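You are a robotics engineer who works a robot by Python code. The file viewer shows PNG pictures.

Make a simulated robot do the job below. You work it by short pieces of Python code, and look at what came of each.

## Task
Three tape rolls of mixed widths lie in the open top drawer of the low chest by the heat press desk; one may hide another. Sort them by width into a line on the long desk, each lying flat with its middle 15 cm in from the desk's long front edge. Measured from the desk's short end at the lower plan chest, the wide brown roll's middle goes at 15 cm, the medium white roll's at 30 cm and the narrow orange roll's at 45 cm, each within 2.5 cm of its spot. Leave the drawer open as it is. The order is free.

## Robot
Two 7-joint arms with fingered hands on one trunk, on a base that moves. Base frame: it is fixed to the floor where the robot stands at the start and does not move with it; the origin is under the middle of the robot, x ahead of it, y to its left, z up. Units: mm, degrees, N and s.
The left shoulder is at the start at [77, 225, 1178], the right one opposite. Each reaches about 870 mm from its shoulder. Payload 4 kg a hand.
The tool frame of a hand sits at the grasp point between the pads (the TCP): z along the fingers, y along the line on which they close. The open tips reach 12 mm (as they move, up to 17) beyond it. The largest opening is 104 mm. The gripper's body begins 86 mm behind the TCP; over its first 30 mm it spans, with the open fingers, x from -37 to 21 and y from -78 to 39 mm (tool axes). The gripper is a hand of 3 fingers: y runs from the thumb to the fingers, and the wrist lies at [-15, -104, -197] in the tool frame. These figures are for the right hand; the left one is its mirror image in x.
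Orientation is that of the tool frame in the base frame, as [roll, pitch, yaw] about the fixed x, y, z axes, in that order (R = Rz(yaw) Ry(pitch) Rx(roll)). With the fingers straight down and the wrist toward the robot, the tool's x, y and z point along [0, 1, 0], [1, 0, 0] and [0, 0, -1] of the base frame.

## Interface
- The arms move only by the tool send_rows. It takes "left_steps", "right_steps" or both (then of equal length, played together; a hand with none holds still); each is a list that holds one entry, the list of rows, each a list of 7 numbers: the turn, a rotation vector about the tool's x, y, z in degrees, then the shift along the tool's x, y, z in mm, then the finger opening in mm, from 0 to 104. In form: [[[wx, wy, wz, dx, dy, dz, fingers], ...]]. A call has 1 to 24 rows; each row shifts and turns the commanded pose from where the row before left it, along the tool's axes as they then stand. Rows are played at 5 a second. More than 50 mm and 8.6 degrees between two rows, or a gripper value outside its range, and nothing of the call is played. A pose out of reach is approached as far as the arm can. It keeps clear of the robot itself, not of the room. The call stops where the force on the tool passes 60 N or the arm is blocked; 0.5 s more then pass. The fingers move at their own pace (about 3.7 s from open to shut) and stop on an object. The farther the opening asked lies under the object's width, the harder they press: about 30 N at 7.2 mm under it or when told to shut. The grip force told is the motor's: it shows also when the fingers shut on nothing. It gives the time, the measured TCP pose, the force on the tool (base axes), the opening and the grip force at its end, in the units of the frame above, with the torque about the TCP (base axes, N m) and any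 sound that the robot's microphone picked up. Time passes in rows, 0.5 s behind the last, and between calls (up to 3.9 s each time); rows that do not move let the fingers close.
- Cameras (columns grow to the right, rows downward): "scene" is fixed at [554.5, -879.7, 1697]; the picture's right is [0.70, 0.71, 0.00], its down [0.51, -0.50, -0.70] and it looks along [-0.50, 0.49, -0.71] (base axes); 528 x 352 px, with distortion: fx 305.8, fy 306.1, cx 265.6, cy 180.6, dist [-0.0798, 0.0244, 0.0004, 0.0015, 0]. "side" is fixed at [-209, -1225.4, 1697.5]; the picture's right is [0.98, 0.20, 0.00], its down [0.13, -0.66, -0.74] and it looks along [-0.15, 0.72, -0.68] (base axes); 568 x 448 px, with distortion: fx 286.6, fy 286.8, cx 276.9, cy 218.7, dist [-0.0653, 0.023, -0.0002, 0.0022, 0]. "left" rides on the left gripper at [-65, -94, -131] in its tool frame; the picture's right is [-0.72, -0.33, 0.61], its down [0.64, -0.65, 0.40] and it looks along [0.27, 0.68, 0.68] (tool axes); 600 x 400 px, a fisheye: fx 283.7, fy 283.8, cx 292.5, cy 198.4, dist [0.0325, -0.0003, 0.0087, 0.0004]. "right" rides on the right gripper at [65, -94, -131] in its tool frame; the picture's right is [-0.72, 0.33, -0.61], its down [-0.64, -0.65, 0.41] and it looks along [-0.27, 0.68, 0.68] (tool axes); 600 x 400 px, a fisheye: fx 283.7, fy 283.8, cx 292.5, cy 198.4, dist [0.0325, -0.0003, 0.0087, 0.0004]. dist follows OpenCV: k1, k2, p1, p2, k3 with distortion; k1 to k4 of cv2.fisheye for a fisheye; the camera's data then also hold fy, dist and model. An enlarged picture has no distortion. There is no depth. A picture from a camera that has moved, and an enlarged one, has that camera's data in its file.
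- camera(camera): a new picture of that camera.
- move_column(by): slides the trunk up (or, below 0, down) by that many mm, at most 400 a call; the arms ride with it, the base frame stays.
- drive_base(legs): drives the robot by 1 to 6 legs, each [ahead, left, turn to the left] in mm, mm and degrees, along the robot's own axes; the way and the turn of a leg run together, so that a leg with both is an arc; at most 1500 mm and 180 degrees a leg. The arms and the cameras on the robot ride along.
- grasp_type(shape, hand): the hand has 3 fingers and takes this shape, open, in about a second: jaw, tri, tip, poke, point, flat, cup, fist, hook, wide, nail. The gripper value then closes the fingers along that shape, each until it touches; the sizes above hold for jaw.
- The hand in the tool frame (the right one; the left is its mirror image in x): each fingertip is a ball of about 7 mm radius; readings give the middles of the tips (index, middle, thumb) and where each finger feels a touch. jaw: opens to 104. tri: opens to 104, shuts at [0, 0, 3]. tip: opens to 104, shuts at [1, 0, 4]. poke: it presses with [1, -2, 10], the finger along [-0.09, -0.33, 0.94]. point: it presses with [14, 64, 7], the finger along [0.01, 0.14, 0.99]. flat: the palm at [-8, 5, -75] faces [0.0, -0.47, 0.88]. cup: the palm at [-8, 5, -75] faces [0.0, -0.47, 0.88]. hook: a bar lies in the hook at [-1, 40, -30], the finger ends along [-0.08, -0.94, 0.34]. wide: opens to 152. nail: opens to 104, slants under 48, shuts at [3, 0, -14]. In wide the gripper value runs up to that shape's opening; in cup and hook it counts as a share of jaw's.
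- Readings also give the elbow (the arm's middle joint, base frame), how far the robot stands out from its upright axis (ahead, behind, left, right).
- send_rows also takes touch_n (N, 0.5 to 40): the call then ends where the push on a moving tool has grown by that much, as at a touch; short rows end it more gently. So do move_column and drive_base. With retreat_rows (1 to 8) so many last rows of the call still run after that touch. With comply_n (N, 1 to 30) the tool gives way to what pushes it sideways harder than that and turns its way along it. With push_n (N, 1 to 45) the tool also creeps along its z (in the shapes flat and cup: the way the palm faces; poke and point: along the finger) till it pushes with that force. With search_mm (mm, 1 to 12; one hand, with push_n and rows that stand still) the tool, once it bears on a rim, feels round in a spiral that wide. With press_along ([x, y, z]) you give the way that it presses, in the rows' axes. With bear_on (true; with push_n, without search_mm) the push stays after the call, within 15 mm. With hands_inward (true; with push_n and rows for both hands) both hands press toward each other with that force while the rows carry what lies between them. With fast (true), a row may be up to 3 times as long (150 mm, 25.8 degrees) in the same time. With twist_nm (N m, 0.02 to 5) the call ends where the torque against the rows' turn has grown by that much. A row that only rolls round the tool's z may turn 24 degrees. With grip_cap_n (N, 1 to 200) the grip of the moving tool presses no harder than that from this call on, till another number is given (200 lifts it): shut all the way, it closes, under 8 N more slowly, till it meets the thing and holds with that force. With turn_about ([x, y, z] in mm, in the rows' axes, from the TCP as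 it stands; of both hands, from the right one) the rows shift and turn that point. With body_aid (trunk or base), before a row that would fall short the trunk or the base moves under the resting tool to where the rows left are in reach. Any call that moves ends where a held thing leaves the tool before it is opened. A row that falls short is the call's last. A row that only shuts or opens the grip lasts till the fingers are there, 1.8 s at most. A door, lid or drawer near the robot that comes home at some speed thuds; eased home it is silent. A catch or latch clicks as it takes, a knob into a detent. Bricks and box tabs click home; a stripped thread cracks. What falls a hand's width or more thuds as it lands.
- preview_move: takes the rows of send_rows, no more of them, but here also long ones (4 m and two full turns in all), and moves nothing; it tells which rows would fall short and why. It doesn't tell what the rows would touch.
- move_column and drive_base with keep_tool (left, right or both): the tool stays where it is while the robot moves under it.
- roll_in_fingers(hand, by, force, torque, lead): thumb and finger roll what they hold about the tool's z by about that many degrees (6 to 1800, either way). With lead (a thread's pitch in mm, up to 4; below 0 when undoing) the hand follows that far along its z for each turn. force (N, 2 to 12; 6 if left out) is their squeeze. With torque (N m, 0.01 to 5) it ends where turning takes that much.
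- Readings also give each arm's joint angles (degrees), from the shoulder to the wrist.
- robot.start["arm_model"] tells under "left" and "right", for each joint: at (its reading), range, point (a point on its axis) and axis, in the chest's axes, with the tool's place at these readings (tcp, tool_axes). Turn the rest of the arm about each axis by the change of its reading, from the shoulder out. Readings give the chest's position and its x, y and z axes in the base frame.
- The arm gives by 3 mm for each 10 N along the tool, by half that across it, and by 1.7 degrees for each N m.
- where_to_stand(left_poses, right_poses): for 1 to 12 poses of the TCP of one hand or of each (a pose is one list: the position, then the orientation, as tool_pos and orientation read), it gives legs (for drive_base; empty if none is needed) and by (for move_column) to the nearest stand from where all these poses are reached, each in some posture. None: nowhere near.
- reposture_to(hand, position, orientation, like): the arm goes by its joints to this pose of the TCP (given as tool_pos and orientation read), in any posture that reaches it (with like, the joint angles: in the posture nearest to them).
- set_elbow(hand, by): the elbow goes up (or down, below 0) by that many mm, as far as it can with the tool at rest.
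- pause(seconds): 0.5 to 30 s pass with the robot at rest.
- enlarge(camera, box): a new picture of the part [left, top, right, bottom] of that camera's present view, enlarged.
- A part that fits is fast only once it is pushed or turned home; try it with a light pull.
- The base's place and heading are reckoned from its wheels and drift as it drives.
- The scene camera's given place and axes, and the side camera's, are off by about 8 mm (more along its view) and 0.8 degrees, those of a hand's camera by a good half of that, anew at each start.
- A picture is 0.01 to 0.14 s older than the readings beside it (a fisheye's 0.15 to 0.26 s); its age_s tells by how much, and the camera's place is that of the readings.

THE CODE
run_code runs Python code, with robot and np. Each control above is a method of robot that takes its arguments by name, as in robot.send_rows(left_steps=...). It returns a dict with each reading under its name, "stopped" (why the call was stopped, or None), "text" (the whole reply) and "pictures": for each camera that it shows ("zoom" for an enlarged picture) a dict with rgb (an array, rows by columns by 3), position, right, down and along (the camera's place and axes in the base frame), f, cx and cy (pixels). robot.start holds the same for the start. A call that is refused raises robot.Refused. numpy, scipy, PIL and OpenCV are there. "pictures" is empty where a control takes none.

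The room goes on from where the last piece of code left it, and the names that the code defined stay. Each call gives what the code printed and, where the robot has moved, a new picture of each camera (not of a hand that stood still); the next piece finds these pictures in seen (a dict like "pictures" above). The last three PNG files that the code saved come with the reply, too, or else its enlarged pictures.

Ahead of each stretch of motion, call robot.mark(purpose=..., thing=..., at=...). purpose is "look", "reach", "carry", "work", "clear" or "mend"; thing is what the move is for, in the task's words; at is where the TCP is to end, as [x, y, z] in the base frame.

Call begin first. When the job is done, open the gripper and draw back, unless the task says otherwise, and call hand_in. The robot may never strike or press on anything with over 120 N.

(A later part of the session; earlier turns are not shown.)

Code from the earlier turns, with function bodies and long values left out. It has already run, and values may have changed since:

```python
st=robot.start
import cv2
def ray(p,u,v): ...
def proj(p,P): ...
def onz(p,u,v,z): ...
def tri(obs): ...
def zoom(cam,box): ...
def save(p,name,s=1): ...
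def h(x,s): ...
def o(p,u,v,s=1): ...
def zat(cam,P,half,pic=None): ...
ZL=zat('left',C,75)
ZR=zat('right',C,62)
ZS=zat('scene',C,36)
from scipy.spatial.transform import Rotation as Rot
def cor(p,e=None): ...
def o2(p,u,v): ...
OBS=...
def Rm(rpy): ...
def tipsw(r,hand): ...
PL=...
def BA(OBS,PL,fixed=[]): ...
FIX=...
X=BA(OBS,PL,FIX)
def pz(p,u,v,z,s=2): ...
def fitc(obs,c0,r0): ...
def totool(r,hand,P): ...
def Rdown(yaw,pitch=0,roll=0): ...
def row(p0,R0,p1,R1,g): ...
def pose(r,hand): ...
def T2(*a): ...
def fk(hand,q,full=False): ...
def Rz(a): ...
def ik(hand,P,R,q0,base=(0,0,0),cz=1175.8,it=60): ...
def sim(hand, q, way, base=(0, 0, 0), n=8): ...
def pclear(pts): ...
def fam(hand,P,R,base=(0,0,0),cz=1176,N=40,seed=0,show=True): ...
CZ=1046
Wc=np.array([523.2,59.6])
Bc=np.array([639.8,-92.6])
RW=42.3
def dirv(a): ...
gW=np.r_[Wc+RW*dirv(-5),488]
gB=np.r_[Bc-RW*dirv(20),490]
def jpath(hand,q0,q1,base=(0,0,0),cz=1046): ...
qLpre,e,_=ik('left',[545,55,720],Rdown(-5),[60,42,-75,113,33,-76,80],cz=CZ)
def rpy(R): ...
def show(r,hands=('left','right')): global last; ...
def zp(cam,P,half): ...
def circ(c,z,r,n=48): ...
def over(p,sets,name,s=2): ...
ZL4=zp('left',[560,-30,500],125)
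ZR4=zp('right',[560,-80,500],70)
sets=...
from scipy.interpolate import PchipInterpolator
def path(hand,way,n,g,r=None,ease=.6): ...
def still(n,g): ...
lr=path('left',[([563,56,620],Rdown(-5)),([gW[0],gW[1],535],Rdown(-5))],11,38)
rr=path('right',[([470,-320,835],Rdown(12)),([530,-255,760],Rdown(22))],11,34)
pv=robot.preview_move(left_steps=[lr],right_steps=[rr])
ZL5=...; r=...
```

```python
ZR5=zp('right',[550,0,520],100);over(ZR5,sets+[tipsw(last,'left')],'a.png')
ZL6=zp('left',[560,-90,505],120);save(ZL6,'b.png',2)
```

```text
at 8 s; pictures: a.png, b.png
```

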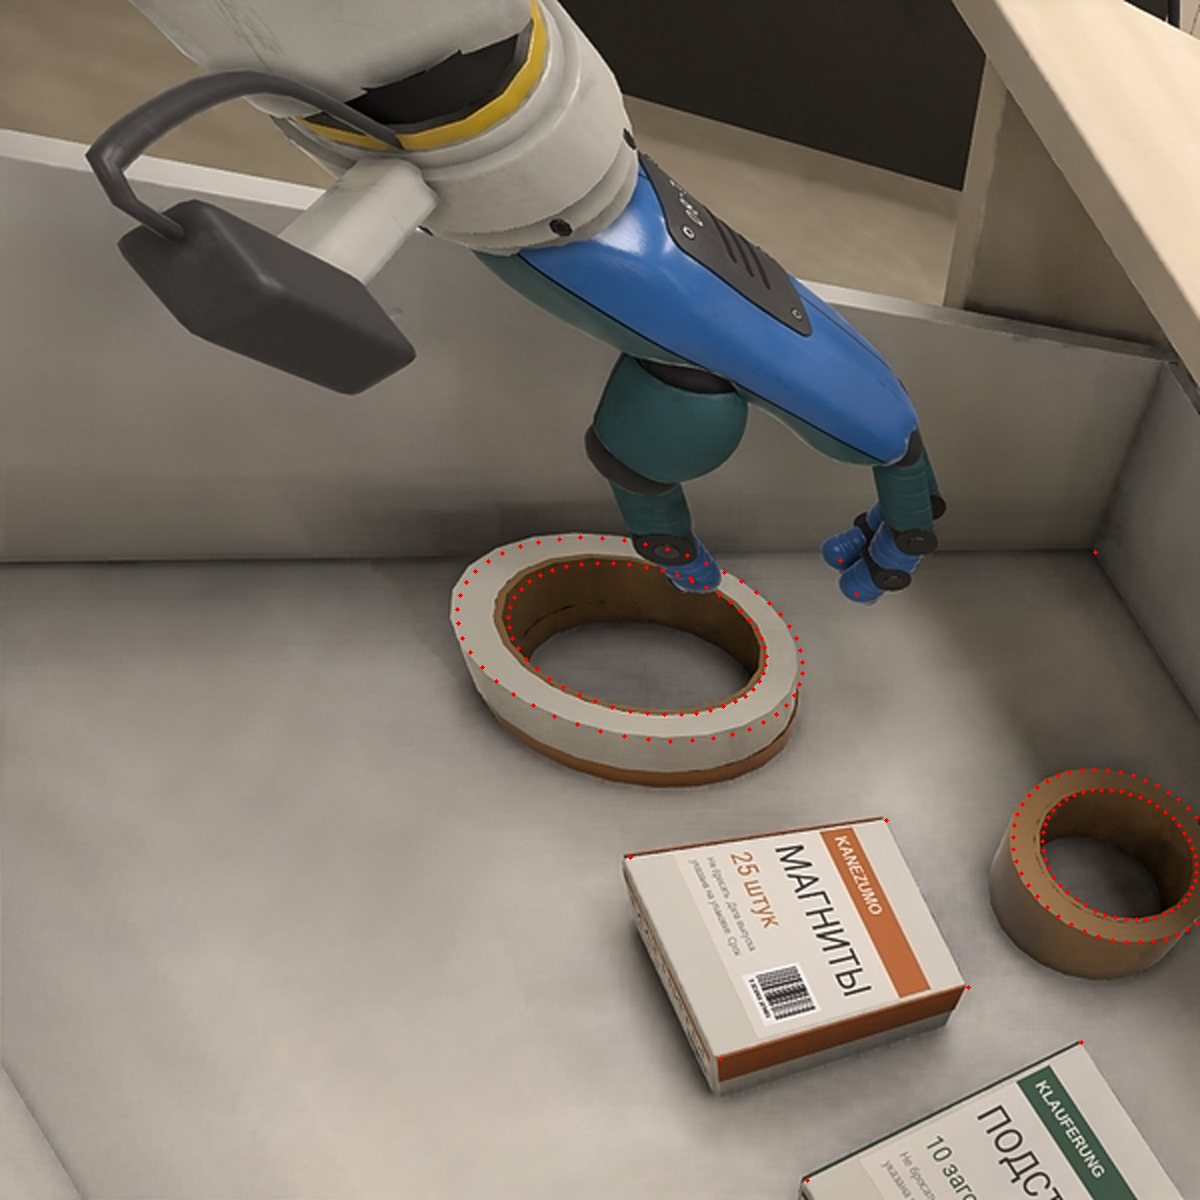

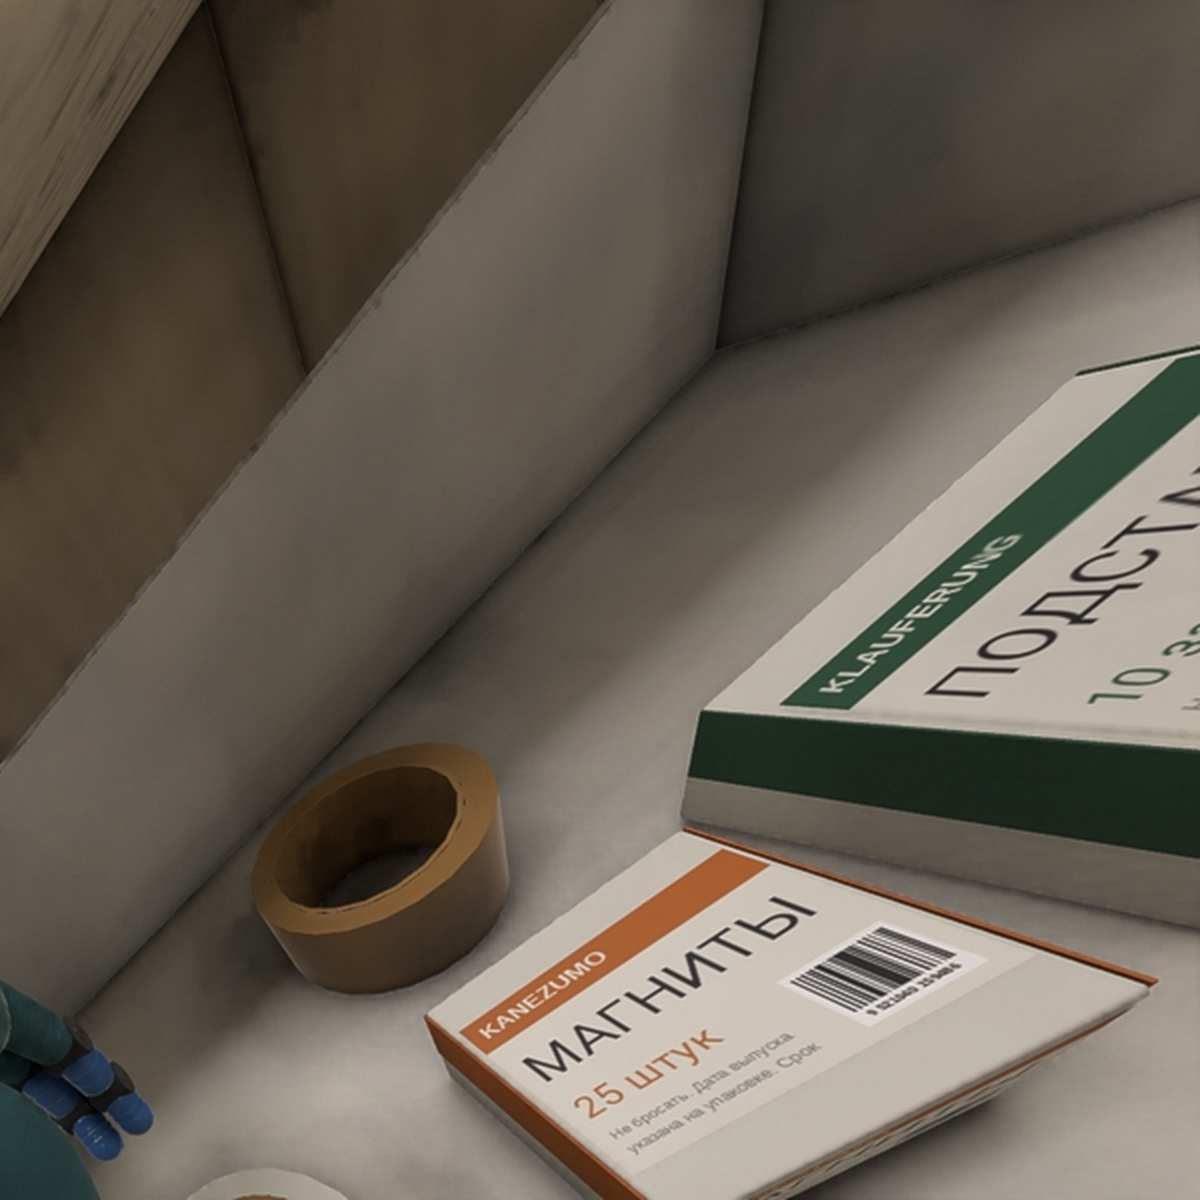

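```python
add={'M1':[(ZL4,422,477),(ZR4,678,638),(ZR5,884,817),(ZL6,424,1018)],'M2':[(ZL4,626,350),(ZR4,853,797),(ZR5,964,986),(ZL6,688,827)],
'M3':[(ZL4,870,526),(ZR4,625,878),(ZR5,715,1060),(ZL6,1159,980)],'M4':[(ZL4,599,664),(ZR4,417,698),(ZR5,622,857)],
'G1':[(ZL4,645,241),(ZR4,1000,841),(ZR5,1079,1041),(ZL6,701,711)],'G2':[(ZL4,911,25),(ZL6,1079,372)],'G4':[(ZL4,1020,414),(ZR4,771,976),(ZR5,802,1179)],'flBR':[(ZL6,717,350)],'flBL':[(ZR5,1094,550)]}
for k,l in add.items(): OBS[k]+=[o2(*a) for a in l]
for k in('white','brown'): OBS.pop(k)
t2=tipsw(last,'left')
FIX+=[(o2(ZL5,320,348),t2[0],.005),(o2(ZL5,270,390),t2[1],.005),(o2(ZR5,859,584),t2[0],.003),(o2(ZR5,841,551),t2[1],.003),(o2(ZR5,699,573),t2[2],.003)]
X=BA(OBS,PL,FIX)
WO=[(ZL,[(78,760),(197,618),(358,775),(232,918),(108,673),(315,882),(120,868)]),(ZR,[(131,420),(300,341),(557,470),(400,562),(168,495)]),(ZS,[(555,21),(691,130),(610,199),(478,90)]),(ZL5,[(535,431),(662,477),(769,718),(608,941),(475,919),(346,784)]),(ZR5,[(450,603),(580,533),(800,660),(670,738)])]
BO=[(ZL,[(232,250),(385,116),(512,225),(355,363),(275,160),(470,145),(470,318)]),(ZR,[(879,560),(1000,491),(1147,595),(1040,669)]),(ZL6,[(251,885),(425,743),(498,790),(310,934),(450,882),(310,791)]),(ZR5,[(1008,832),(1095,769),(1130,941)])]
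print(fitc(WO,[523,60,497],48),fitc(BO,[640,-93,508],48))
p,R=pose(last,'right')
print(robot.preview_move(right_steps=[[row(p,R,[575,-125,640],Rdown(22),34),row(np.array([575,-125,640.]),Rdown(22),gB,Rdown(22),34)]])['text'])
qr=last['right_joint angles']
qRpre,e,_=ik('right',[570,-130,650],Rdown(22),[50,45,-75,95,35,-45,60],cz=CZ);print(qRpre.round(0),e)
jpath('right',qr,qRpre)
```

```text
scene [ -0.33   0.41   0.59  -0.45  -3.28 -10.42]
side [ 0.21  0.14  0.12  1.73 -1.44 -5.68]
left [-0.2   0.3  -0.17 -4.26 -2.17 -5.17]
right [-0.27 -0.36  0.28 -0.33  2.81 10.72]
M1 [553.7 -46.5 509.1] [0.9, 0.5, 1.3, 2.2, 1.3, 0.3, 0.7, 0.5]
M2 [ 543.9 -127.3  510.2] [0.4, 0.2, 0.2, 0.8, 1.2, 0.6, 0.4, 0.4]
M3 [ 466.2 -118.3  509.9] [0.7, 0.6, 2.0, 2.0, 0.6, 0.2, 0.1, 1.1]
M4 [476.2 -37.6 509. ] [0.6, 0.3, 0.5, 0.6, 0.9, 0.3, 0.9]
G1 [ 571.5 -167.5  505.7] [0.8, 0.6, 0.7, 1.5, 0.6, 0.0, 0.3, 0.3]
G2 [ 570.9 -273.6  505.7] [0.6, 0.3, 0.7, 0.4]
G4 [ 468.6 -167.7  505.1] [0.5, 0.9, 0.9, 0.3, 0.4, 0.7, 0.3]
G3 [ 466.9 -272.1  505.5] [0.5, 0.5]
A [-1246.1  -400.7   750.4] [0.0, 0.0]
B [ 596.4 -446.9  750.2] [0.2, 0.1, 0.3, 0.2]
pap1 [ 431.  -450.6  750.6] [0.3, 0.5, 0.5]
pap2 [  73.5 -668.6  750.4] [0.1, 0.1]
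c1 [ 321.5 -579.4  750.5] [0.6, 0.4, 0.9]
c2 [ 372.1 -659.7  750.4] [0.3, 0.3, 0.1]
zay [-1128.1  -873.2   750.4] [0.3, 0.3]
sun [-364.9 -709.1  763.3] [0.1, 0.1]
tree [-115.5 -734.7  756.8] [0.4, 0.4]
house [ -45.  -990.3  756. ] [0.0, 0.0]
hp [ 602.4 -482.4  748.8] [1.3, 0.6, 0.7, 0.5]
flBL [764.3 120.7 461.7] [1.5, 0.4, 1.2, 0.6]
flBR [ 752.2 -417.2  461.4] [1.3, 1.0, 0.4]
rimFL [349.6 132.  597. ] [0.0, 0.0]
chR [ 635.4 -477.2  719.5] [0.0, 0.0]
(array([520. ,  59. , 497.5,  48.2]), np.float64(2.2)) (array([635.5, -93.4, 509.2,  47.8]), np.float64(1.6))
right hand would fall short: row 1, 2 (row 1: joint 1, 2 at its end (1 is at the shoulder); short by 175.0 mm and 0.0 degrees; another posture of the arm reaches the last pose; with body_aid the robot looks for a place from which the rows are in reach)
right fingertips at the last pose, as now bent (base frame): [[618.0, -93.0, 486.0], [625.0, -108.0, 486.0], [575.0, -117.0, 487.0]]
[ 53.  55. -75. 103.  37. -46.  56.] 0.07254580860861218
0.0 [ 527. -252.  764.] z [ 0.01 -0.   -1.  ] elb [ 250. -432. 1192.]
0.2 [ 545. -449.  839.] z [ 0.17 -0.18 -0.97] elb [ 153. -487. 1203.]
0.4 [ 514. -539.  816.] z [ 0.19 -0.16 -0.97] elb [  91. -529. 1138.]
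0.6 [ 522. -486.  725.] z [ 0.14 -0.01 -0.99] elb [ 106. -542. 1039.]
0.8 [ 560. -318.  660.] z [ 0.04  0.1  -0.99] elb [ 192. -510.  965.]
1.0 [ 569. -128.  650.] z [ 0. -0. -1.] elb [ 306. -431.  955.]
at 8 s; pictures: scene, side
```

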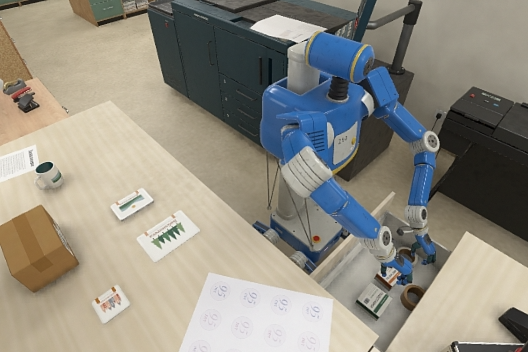

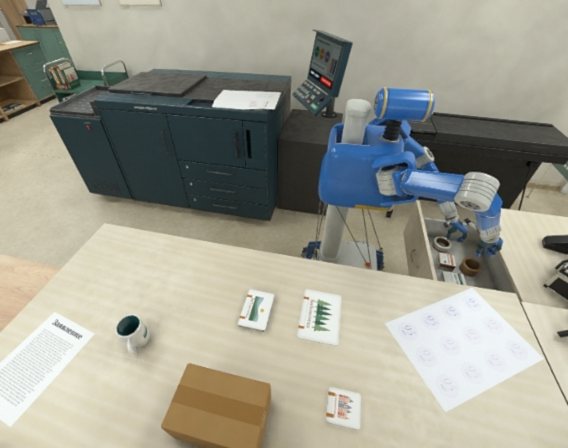

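```python
Wc=np.array([520,59.]);Bc=np.array([635.8,-93.4]);ZF=461.3
gW=np.r_[Wc+RW*dirv(-5)+[0,-1],488.5]
robot.mark(purpose='reach',thing='medium white roll',at=gW.round().tolist())
rows=path('left',[(gW,Rdown(-5))],4,[38,34,30,26])+still(1,0)+still(2,0)
r=robot.send_rows(left_steps=[rows],grip_cap_n=20);show(r,['left'])
sets=[circ(Wc,497.5,48.2),circ(Bc,509.2,48)]
ZL7=zp('left',[540,50,490],150);over(ZL7,sets,'a.png',1.5)
ZR7=zp('right',[540,50,490],55);save(ZR7,'b.png',1.5)
```

```text
t 11.0 stopped None base [-0.1, -0.6, 0.1] chest [3.0, -1.0, 1046.5] out [615.0, 304.0, 388.0, 515.0]
  left {'tool_pos': [564.7, 56.3, 489.1], 'orientation': [-179.9, 0.0, 85.0], 'force': [0.5, 0.0, 0.2], 'mean force': [-0.26, 0.09, 0.1], 'wrist_torque': [0.01, -0.06, 0.02], 'gripper_width': 8.7, 'finger_force': 19.7, 'shape': 'jaw', 'fingertips': [[-6.1, 9.9, 3.4], [10.7, 9.9, 3.4], [0.4, -10.7, 2.2]], 'touch': [[-5.2, 6.3, 2.6], [9.8, 5.4, 3.9], [-1.3, -6.2, 1.3]], 'joint angles': [45.4, 27.9, -82.2, 75.7, 13.0, -50.0, 83.2], 'elbow': [316.2, 317.0, 851.7], "joints allow a turn about the tool's z of": [100.0, -90.0]}
at 11 s; pictures: scene, left, side, a.png, b.png
```

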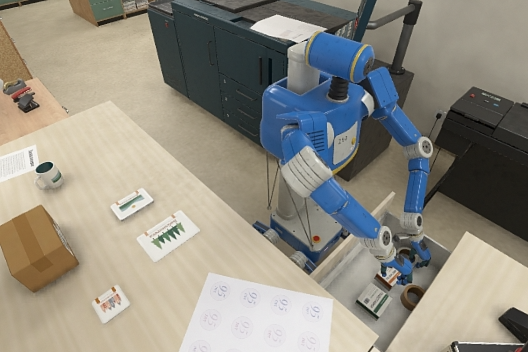

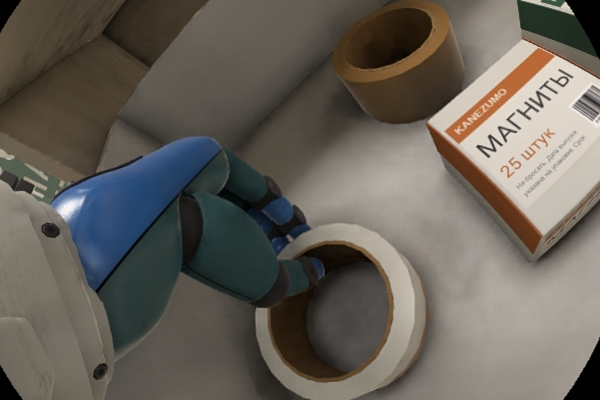

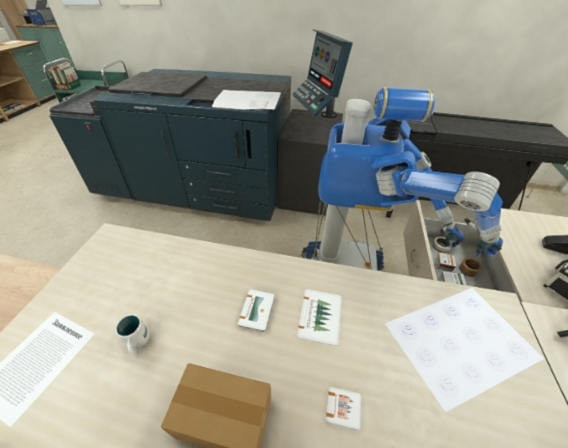

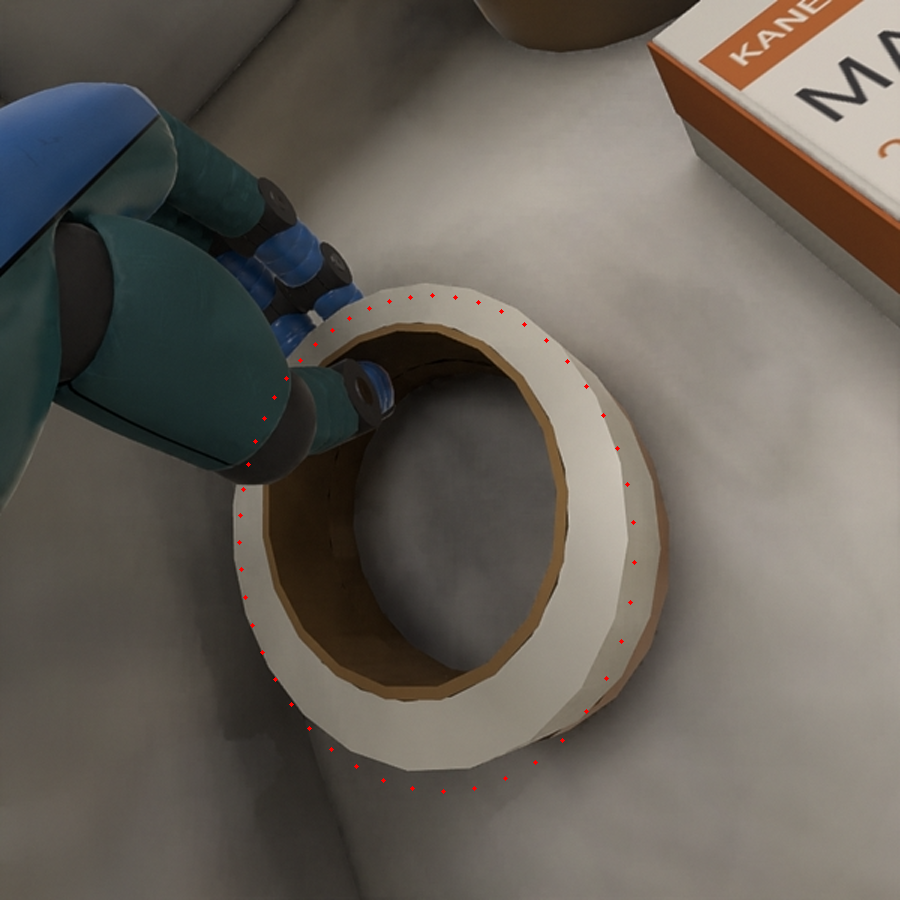

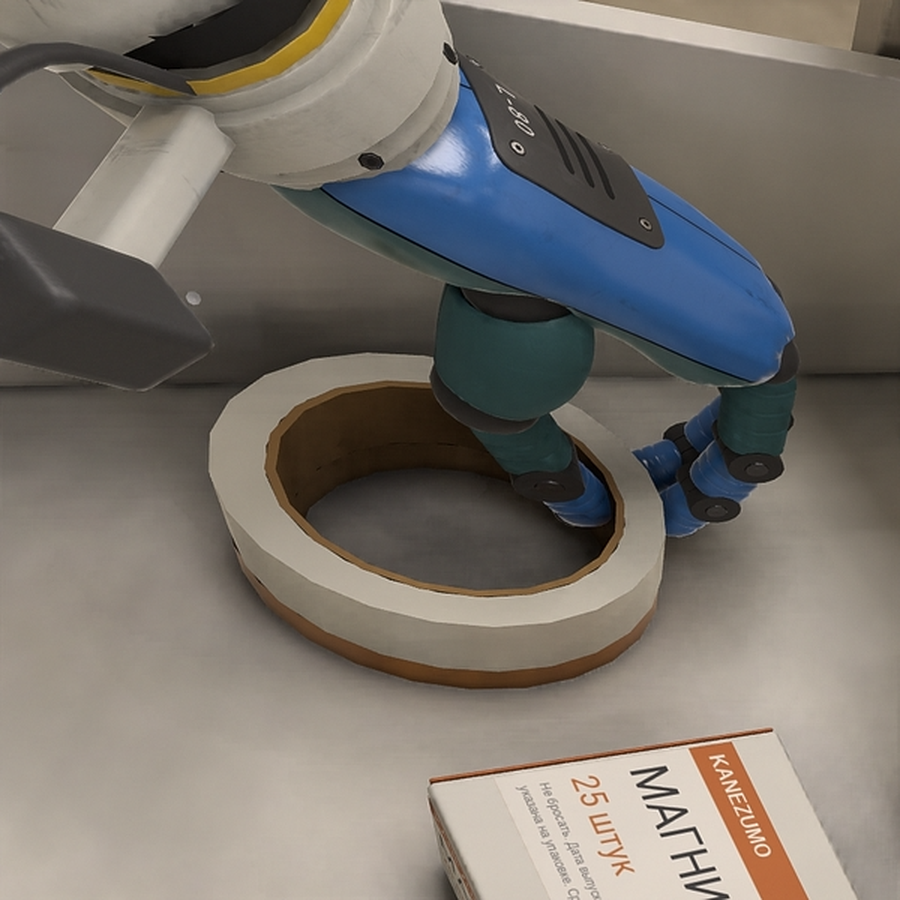

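```python
ql=last['left_joint angles'];pl,Rl=pose(last,'left')
for P,y in (([520,150,830],-10),([560,130,830],-10),([580,110,830],-15),([590,120,830],-5)):
    sim('left',ql,[(pl,Rl,CZ),([560,60,700],Rdown(-5),CZ),(P,Rdown(y),CZ)])
pr,Rr_=pose(last,'right');qr=last['right_joint angles']
def segd(P,a,b):
    t=np.clip((P-a)@(b-a)/((b-a)@(b-a)),0,1);return np.linalg.norm(P-a-t[:,None]*(b-a),axis=1)
c=np.array([2,-1,CZ])
for V,y in (([450,-400,850],0),([430,-420,850],0),([450,-420,880],10),([440,-380,880],20),([400,-400,830],0)):
    qv=sim('right',qr,[(pr,Rr_,CZ),(V,Rdown(y),CZ)],n=12)
    for T in ([560,-150,760],[565,-135,720]):
        for q0 in ([30,55,-40,110,45,-60,40],[50,60,-70,110,45,-50,55]):
            qt,e,pts=ik('right',T,Rdown(22),q0,cz=CZ)
            PP=np.array([fk('right',qv*(1-s)+qt*s)[0]+c for s in np.linspace(0,1,30)])
            print('    ',T,qt.round(0),'dev',segd(PP,PP[0],PP[-1]).max().round(),'minz near desk',PP[PP[:,1]<-370,2].min().round(),'maxx',PP[:,0].max().round(),'minz',PP[:,2].min().round())
ZS6=zoom('scene',[270,0,440,100]);ZS6['cam']='scene';save(ZS6,'a.png',2)
ZD7=zoom('side',[270,20,400,130]);ZD7['cam']='side';save(ZD7,'b.png',2)
```

```text
left [560  60 700] cz 1046 q [ 59.  44. -74. 108.  32. -72.  78.] err 0 elb [347. 381. 951.] wr [457.  84. 897.] panel 231
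left [520 150 830] cz 1046 q [ 64.  70. -64. 128.  52. -70.  68.] err 0 elb [ 287.  475. 1047.] wr [ 420.  183. 1027.] panel 339
left [560  60 700] cz 1046 q [ 59.  44. -74. 108.  32. -72.  78.] err 0 elb [347. 381. 951.] wr [457.  84. 897.] panel 231
left [560 130 830] cz 1046 q [ 66.  63. -65. 119.  52. -70.  65.] err 0 elb [ 315.  450. 1039.] wr [ 460.  163. 1027.] panel 339
left [560  60 700] cz 1046 q [ 59.  44. -74. 108.  32. -72.  78.] err 0 elb [347. 381. 951.] wr [457.  84. 897.] panel 231
left [580 110 830] cz 1046 q [ 68.  60. -66. 113.  55. -67.  59.] err 0 elb [ 329.  434. 1037.] wr [ 483.  152. 1027.] panel 339
left [560  60 700] cz 1046 q [ 59.  44. -74. 108.  32. -72.  78.] err 0 elb [347. 381. 951.] wr [457.  84. 897.] panel 231
left [590 120 830] cz 1046 q [ 68.  58. -65. 112.  51. -73.  67.] err 0 elb [ 335.  427. 1031.] wr [ 487.  144. 1027.] panel 335
right [ 450 -400  850] cz 1046 q [ -2. 131. -22. 128.  74. -18.  56.] err 0 elb [ 101. -474. 1248.] wr [ 345. -415. 1047.] panel 351
     [560, -150, 760] [ 39.  54. -42. 114.  46. -68.  36.] dev 54.0 minz near desk 797.0 maxx 561.0 minz 757.0
     [560, -150, 760] [ 58.  65. -67. 115.  50. -54.  50.] dev 49.0 minz near desk 802.0 maxx 561.0 minz 759.0
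     [565, -135, 720] [ 37.  50. -45. 110.  41. -65.  37.] dev 66.0 minz near desk 774.0 maxx 566.0 minz 719.0
     [565, -135, 720] [ 55.  60. -69. 111.  45. -53.  52.] dev 61.0 minz near desk 778.0 maxx 566.0 minz 720.0
right [ 430 -420  850] cz 1046 q [ -1. 138. -31. 129.  74.  -9.  56.] err 0 elb [  98. -451. 1273.] wr [ 325. -435. 1047.] panel 351
     [560, -150, 760] [ 39.  54. -42. 114.  46. -68.  36.] dev 59.0 minz near desk 784.0 maxx 561.0 minz 753.0
     [560, -150, 760] [ 58.  65. -67. 115.  50. -54.  50.] dev 54.0 minz near desk 791.0 maxx 561.0 minz 757.0
     [565, -135, 720] [ 37.  50. -45. 110.  41. -65.  37.] dev 70.0 minz near desk 767.0 maxx 566.0 minz 717.0
     [565, -135, 720] [ 55.  60. -69. 111.  45. -53.  52.] dev 66.0 minz near desk 766.0 maxx 566.0 minz 719.0
right [ 450 -420  880] cz 1046 q [ -9. 147. -26. 121.  23.  11. 106.] err 0 elb [ 124. -411. 1303.] wr [ 350. -453. 1077.] panel 381
     [560, -150, 760] [ 39.  54. -42. 114.  46. -68.  36.] dev 103.0 minz near desk 794.0 maxx 576.0 minz 758.0
     [560, -150, 760] [ 58.  65. -67. 115.  50. -54.  50.] dev 93.0 minz near desk 799.0 maxx 573.0 minz 760.0
     [565, -135, 720] [ 37.  50. -45. 110.  41. -65.  37.] dev 113.0 minz near desk 766.0 maxx 580.0 minz 719.0
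     [565, -135, 720] [ 55.  60. -69. 111.  45. -53.  52.] dev 104.0 minz near desk 770.0 maxx 577.0 minz 720.0
right [ 440 -380  880] cz 1046 q [ -8. 147. -24. 125.  23.  13.  99.] err 0 elb [ 120. -410. 1304.] wr [ 347. -430. 1077.] panel 381
     [560, -150, 760] [ 39.  54. -42. 114.  46. -68.  36.] dev 112.0 minz near desk 814.0 maxx 577.0 minz 760.0
     [560, -150, 760] [ 58.  65. -67. 115.  50. -54.  50.] dev 102.0 minz near desk 817.0 maxx 573.0 minz 760.0
     [565, -135, 720] [ 37.  50. -45. 110.  41. -65.  37.] dev 122.0 minz near desk 788.0 maxx 581.0 minz 720.0
     [565, -135, 720] [ 55.  60. -69. 111.  45. -53.  52.] dev 112.0 minz near desk 790.0 maxx 577.0 minz 720.0
right [ 400 -400  830] cz 1046 q [-42.  84.  35. 133.  66. -55.  35.] err 0 elb [  -0. -539. 1047.] wr [ 296. -415. 1027.] panel 333
     [560, -150, 760] [ 39.  54. -42. 114.  46. -68.  36.] dev 47.0 minz near desk 790.0 maxx 561.0 minz 756.0
     [560, -150, 760] [ 58.  65. -67. 115.  50. -54.  50.] dev 28.0 minz near desk 806.0 maxx 561.0 minz 759.0
     [565, -135, 720] [ 37.  50. -45. 110.  41. -65.  37.] dev 58.0 minz near desk 771.0 maxx 566.0 minz 719.0
     [565, -135, 720] [ 55.  60. -69. 111.  45. -53.  52.] dev 36.0 minz near desk 793.0 maxx 566.0 minz 720.0
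at 11 s; pictures: a.png, b.png
```

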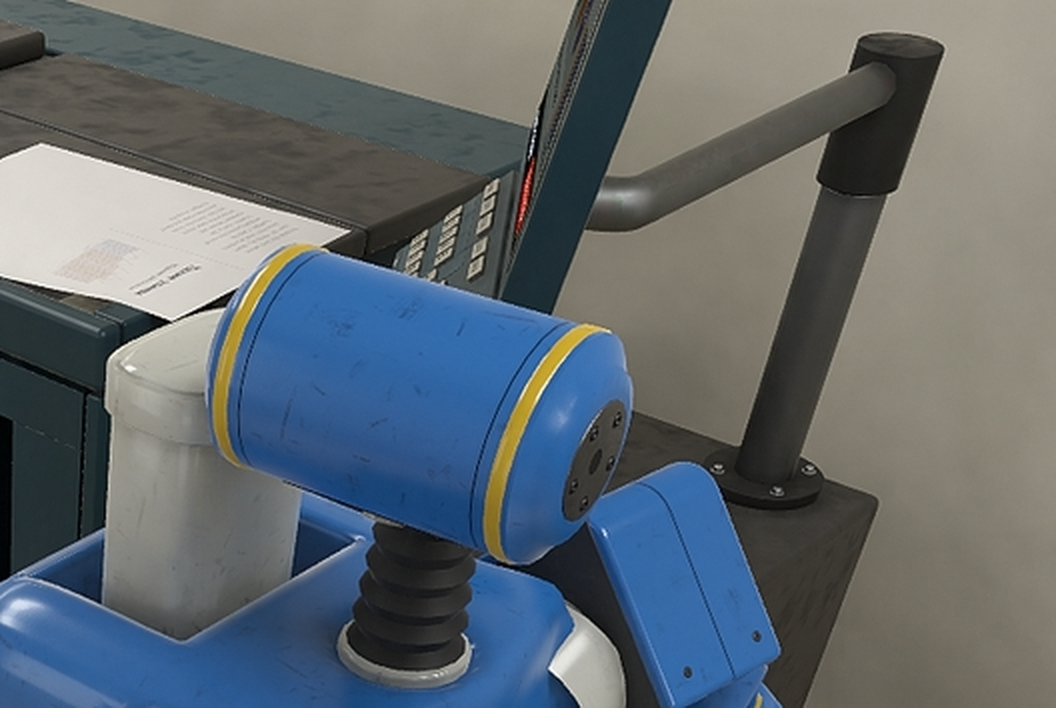

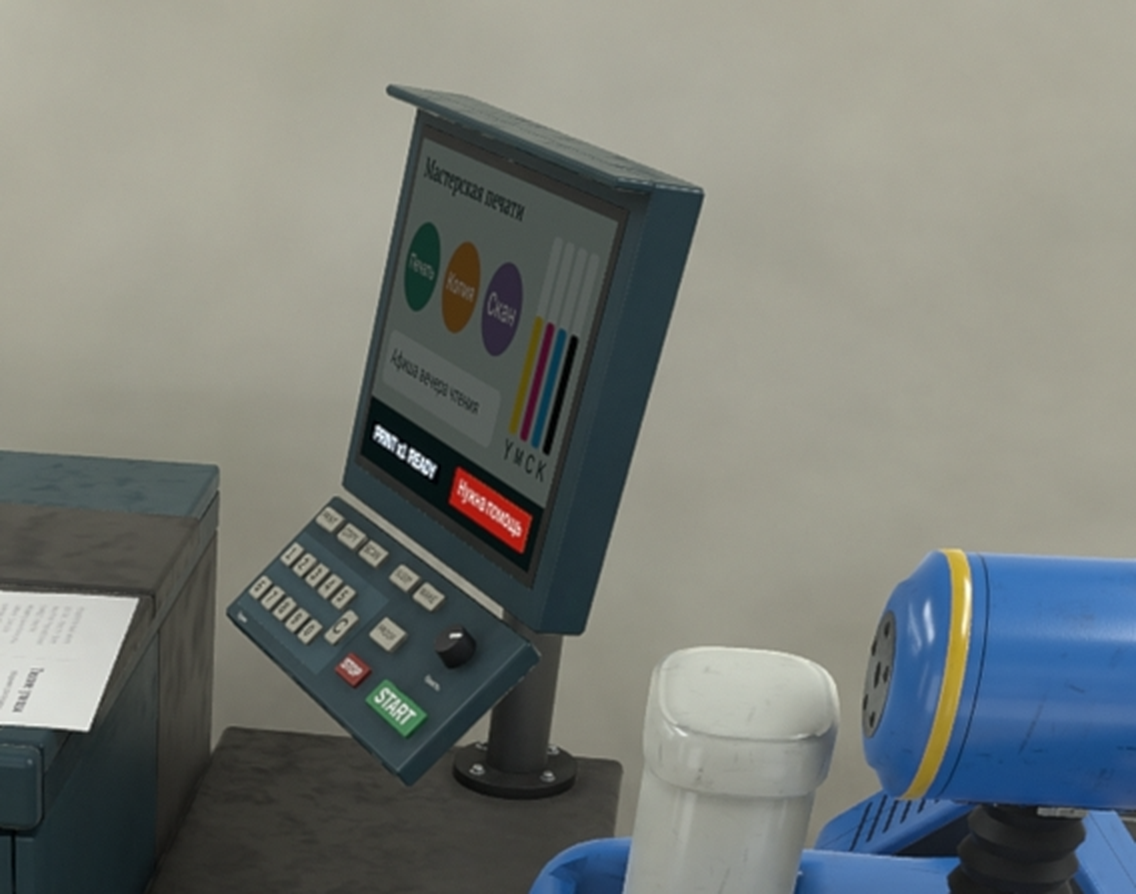

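```python
print('keys',T2((ZS6,491,187),(ZD7,330,519)),T2((ZS6,477,265),(ZD7,429,596)),'red',T2((ZS6,524,196),(ZD7,491,510)))
k5=T2((ZS6,477,265),(ZD7,429,596))[0]
for dz in (0,-30,-60): print(dz,pz(ZD7,407,780,k5[2]+dz).round(),pz(ZD7,538,655,k5[2]+10).round())
best=[]
for V in ([450,-380,830],[470,-370,830],[480,-350,830],[450,-340,820],[430,-330,820],[450,-360,860],[480,-330,860]):
  for y in (0,15,30):
    for q0 in ([30,80,-35,130,55,-60,45],[10,75,-10,130,55,-70,35],[60,90,-70,130,55,-45,55]):
        qv,e,pts=ik('right',V,Rdown(y),q0,cz=CZ)
        PP=np.array([fk('right',np.array(qr)*(1-s)+qv*s)[0]+c for s in np.linspace(0,1,30)])
        best.append((round(np.linalg.norm(np.diff(PP,axis=0),axis=1).sum()),V,y,qv.round(),segd(PP,PP[0],PP[-1]).max().round(),PP[:,2].min().round(),PP[:,1].min().round(),pts[3].round()))
for b in sorted(best,key=lambda b:b[0])[:10]: print(b)
```

```text
keys (array([-417.4,  822.8, 1091.1]), [0.0, 0.0]) (array([-315. ,  644.6, 1090.6]), [0.1, 0.1]) red (array([-272.2,  626.2, 1162.9]), [0.6, 0.6])
0 [-297.  272. 1091.] [-221.  500. 1101.]
-30 [-301.  346. 1061.] [-221.  500. 1101.]
-60 [-306.  420. 1031.] [-221.  500. 1101.]
(229, [450, -360, 860], 0, array([ 12., 119., -25., 133.,  71., -35.,  57.]), np.float64(54.0), np.float64(764.0), np.float64(-387.0), array([  89., -508., 1198.]))
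(231, [450, -380, 830], 0, array([  8., 118., -27., 130.,  65., -31.,  58.]), np.float64(52.0), np.float64(764.0), np.float64(-404.0), array([  93., -513., 1187.]))
(232, [430, -330, 820], 15, array([  8., 115., -27., 135.,  67., -28.,  45.]), np.float64(72.0), np.float64(764.0), np.float64(-377.0), array([  95., -519., 1175.]))
(232, [450, -360, 860], 15, array([ 13., 121., -28., 129.,  91., -26.,  25.]), np.float64(54.0), np.float64(764.0), np.float64(-390.0), array([  86., -505., 1204.]))
(236, [450, -380, 830], 15, array([  9., 118., -30., 126.,  88., -22.,  23.]), np.float64(52.0), np.float64(764.0), np.float64(-408.0), array([  91., -512., 1190.]))
(241, [430, -330, 820], 0, array([  8., 111., -24., 139.,  55., -43.,  68.]), np.float64(77.0), np.float64(764.0), np.float64(-381.0), array([  98., -526., 1154.]))
(251, [430, -330, 820], 30, array([ 11., 114., -31., 130.,  95., -24.,   5.]), np.float64(80.0), np.float64(764.0), np.float64(-388.0), array([  94., -521., 1171.]))
(255, [450, -340, 820], 15, array([ 11., 110., -27., 131.,  72., -32.,  37.]), np.float64(75.0), np.float64(764.0), np.float64(-397.0), array([  99., -528., 1149.]))
(263, [450, -340, 820], 0, array([ 11., 106., -25., 134.,  58., -45.,  62.]), np.float64(78.0), np.float64(764.0), np.float64(-401.0), array([ 104., -533., 1131.]))
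(265, [450, -360, 860], 30, array([ 17., 118., -33., 124., 116., -28., -14.]), np.float64(66.0), np.float64(764.0), np.float64(-410.0), array([  87., -513., 1189.]))
at 11 s; pictures: none, as the robot has not moved
```

```python
A=X['A'][:2];u=(X['B']-X['A'])[:2];u/=np.linalg.norm(u);nn=np.array([u[1],-u[0]])
SP={k:A+u*d+nn*150 for k,d in(('brown',150),('white',300),('orange',450))};print(SP)
robot.mark(purpose='carry',thing='medium white roll',at=[round(SP['white'][0]),round(SP['white'][1]-42),766])
r=robot.send_rows(left_steps=[path('left',[([563,57,560],Rdown(-5)),([556,62,690],Rdown(-5))],7,0,ease=.9)]);show(r,['left'])
qLc,e,pts=ik('left',[545,150,830],Rdown(-12),[38,28,-32,122,25,-100,42],cz=CZ);print(qLc.round(),e)
jpath('left',r['left_joint angles'],qLc)
ZR8=zp('right',[530,55,690],70);save(ZR8,'b.png',1.5)
```

```text
{'brown': array([-1099.94663663,  -554.42271876]), 'white': array([-949.99370489, -558.18014645]), 'orange': array([-800.04077315, -561.93757414])}
t 12.8 stopped None base [-0.1, -0.6, 0.1] chest [3.0, -0.8, 1046.0] out [603.0, 304.0, 445.0, 515.0]
  left {'tool_pos': [551.4, 59.8, 690.6], 'orientation': [179.9, 0.0, 85.0], 'force': [0.6, -0.4, -0.2], 'wrist_torque': [0.0, -0.04, 0.03], 'gripper_width': 8.6, 'finger_force': 19.7, 'shape': 'jaw', 'fingertips': [[-6.1, 9.9, 3.4], [10.7, 9.9, 3.4], [0.4, -10.7, 2.2]], 'touch': [[-5.9, 6.0, 2.5], [9.6, 5.0, 3.4], [0.3, -6.2, 1.9]], 'joint angles': [57.8, 44.6, -74.7, 109.4, 30.0, -71.9, 79.9], 'elbow': [339.5, 383.9, 947.1], "joints allow a turn about the tool's z of": [50.0, -110.0]}
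[ 33.  38. -21. 121.  36. -96.  34.] 0.21165714750155973
0.0 [548.  62. 692.] z [ 0.01 -0.   -1.  ] elb [342. 385. 947.]
0.2 [549.  55. 725.] z [ 0.01 -0.01 -1.  ] elb [332. 386. 926.]
0.4 [550.  61. 758.] z [ 0.01 -0.02 -1.  ] elb [320. 387. 906.]
0.6 [551.  81. 787.] z [ 0.01 -0.02 -1.  ] elb [305. 389. 887.]
0.8 [549. 111. 811.] z [ 0.   -0.01 -1.  ] elb [289. 391. 869.]
1.0 [544. 152. 830.] z [ 0. -0. -1.] elb [270. 394. 852.]
at 13 s; pictures: scene, left, side, b.png
```

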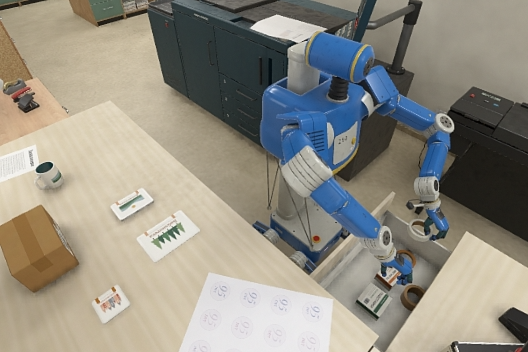

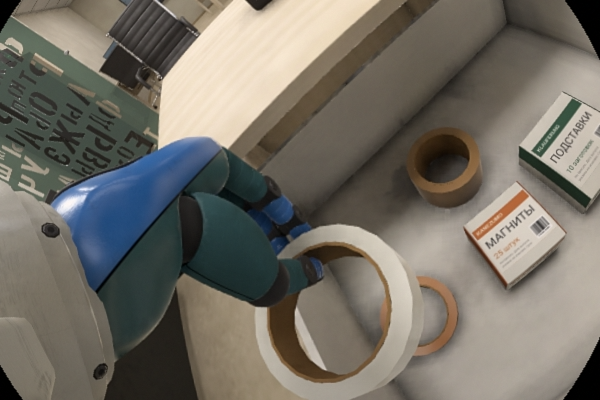

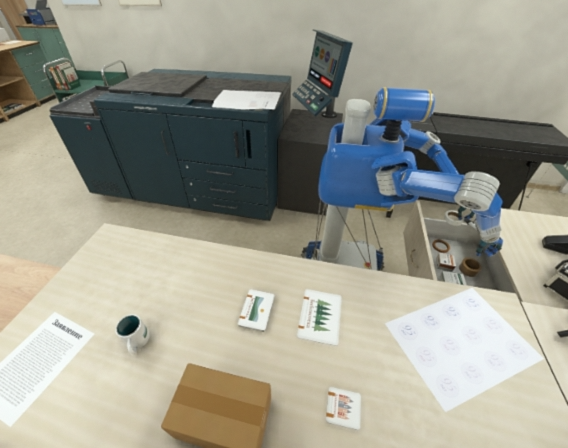

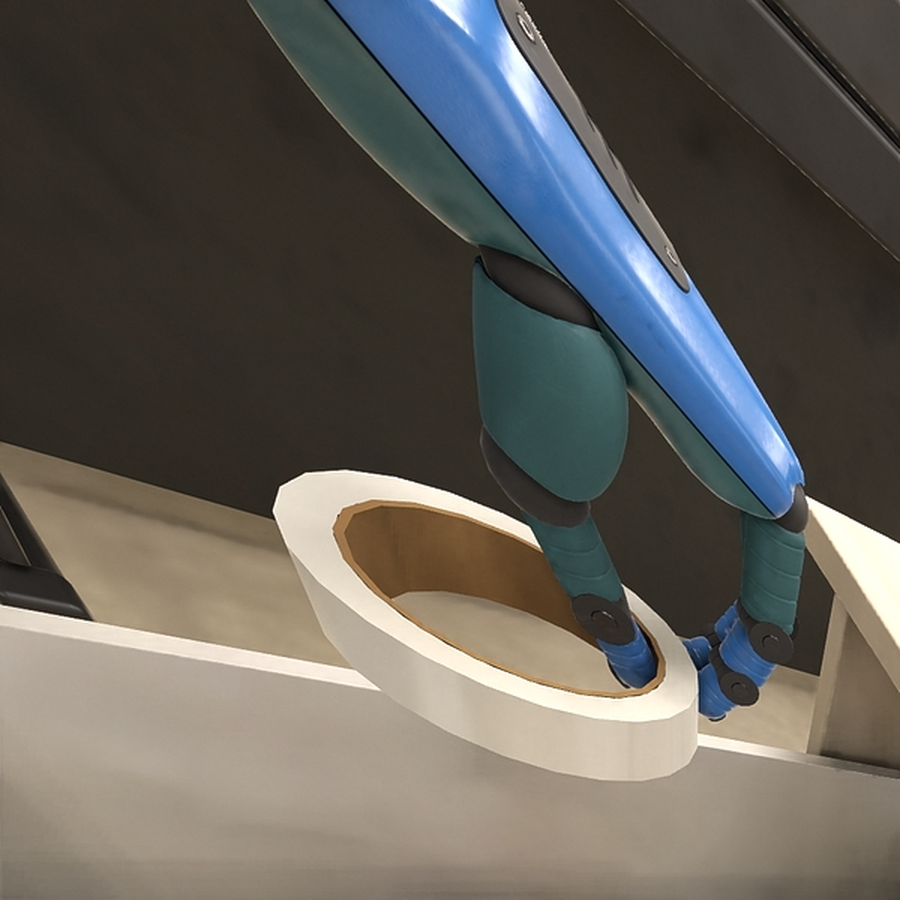

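```python
qLc,e,pts=ik('left',[550,140,830],Rdown(-12),[33,22,-14,120,24,-105,22],cz=CZ);print(qLc.round(),e)
jpath('left',last['left_joint angles'],qLc)
r=robot.reposture_to(hand='left',position=[550,140,830],orientation=rpy(Rdown(-12)),like=qLc.round(1).tolist());show(r,['left'])
qr=r['right_joint angles']
qV,e,_=ik('right',[455,-355,850],Rdown(8),[12,117,-26,131,75,-32,45],cz=CZ);print(qV.round(),e);jpath('right',qr,qV)
qT,e,_=ik('right',[555,-145,740],Rdown(24),[45,56,-55,112,45,-60,42],cz=CZ);print(qT.round(),e);jpath('right',qV,qT)
ZR9=zp('right',[520,55,470],45);save(ZR9,'a.png',2)
ZS9=zp('scene',[520,55,470],25);save(ZS9,'b.png',2)
```

```text
[  31.   23.  -13.  119.   24. -104.   22.] 0.0013143186927895205
0.0 [548.  62. 692.] z [ 0.01 -0.   -1.  ] elb [342. 385. 947.]
0.2 [550.  37. 733.] z [ 0.04 -0.01 -1.  ] elb [335. 373. 917.]
0.4 [554.  34. 772.] z [ 0.06 -0.01 -1.  ] elb [324. 361. 887.]
0.6 [557.  53. 804.] z [ 0.06 -0.01 -1.  ] elb [309. 349. 859.]
0.8 [557.  90. 825.] z [ 0.04 -0.   -1.  ] elb [290. 338. 833.]
1.0 [549. 142. 830.] z [ 0. -0. -1.] elb [267. 326. 808.]
t 14.8 stopped None base [-0.1, -0.6, 0.1] chest [3.0, -0.5, 1046.9] out [603.0, 304.0, 481.0, 515.0]
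  left {'tool_pos': [550.1, 140.5, 831.1], 'orientation': [-179.9, 0.1, 78.2], 'force': [-0.6, -0.6, 0.0], 'wrist_torque': [-0.03, -0.02, 0.0], 'gripper_width': 8.6, 'finger_force': 20.0, 'shape': 'jaw', 'fingertips': [[-6.1, 9.9, 3.4], [10.7, 9.9, 3.4], [0.4, -10.7, 2.2]], 'touch': [[-5.8, 6.7, 3.4], [10.1, 4.9, 4.2], [0.3, -5.9, 1.9]], 'joint angles': [36.6, 41.3, -25.4, 120.4, 38.4, -93.7, 38.9], 'elbow': [280.3, 404.9, 874.2]}
[ 12. 116. -26. 131.  75. -33.  44.] 0.0661787396323932
0.0 [ 527. -253.  764.] z [ 0.01 -0.01 -1.  ] elb [ 250. -432. 1192.]
0.2 [ 528. -320.  810.] z [ 0.06 -0.11 -0.99] elb [ 208. -446. 1222.]
0.4 [ 514. -367.  843.] z [ 0.08 -0.15 -0.98] elb [ 164. -463. 1234.]
0.6 [ 493. -390.  858.] z [ 0.07 -0.14 -0.99] elb [ 127. -481. 1228.]
0.8 [ 472. -385.  858.] z [ 0.04 -0.08 -1.  ] elb [ 101. -499. 1208.]
1.0 [ 454. -353.  850.] z [ 0.  0. -1.] elb [  92. -514. 1181.]
[ 45.  59. -54. 114.  47. -60.  41.] 0.002515401042637933
0.0 [ 454. -353.  850.] z [ 0.  0. -1.] elb [  92. -514. 1181.]
0.2 [ 476. -344.  826.] z [ 0.01  0.04 -1.  ] elb [ 109. -533. 1124.]
0.4 [ 500. -317.  799.] z [ 0.01  0.06 -1.  ] elb [ 139. -537. 1068.]
0.6 [ 522. -272.  773.] z [-0.    0.07 -1.  ] elb [ 179. -525. 1019.]
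0.8 [ 541. -213.  752.] z [-0.01  0.05 -1.  ] elb [ 226. -499.  979.]
1.0 [ 554. -143.  740.] z [ 0. -0. -1.] elb [ 275. -458.  951.]
at 15 s; pictures: scene, left, side, a.png, b.png
```

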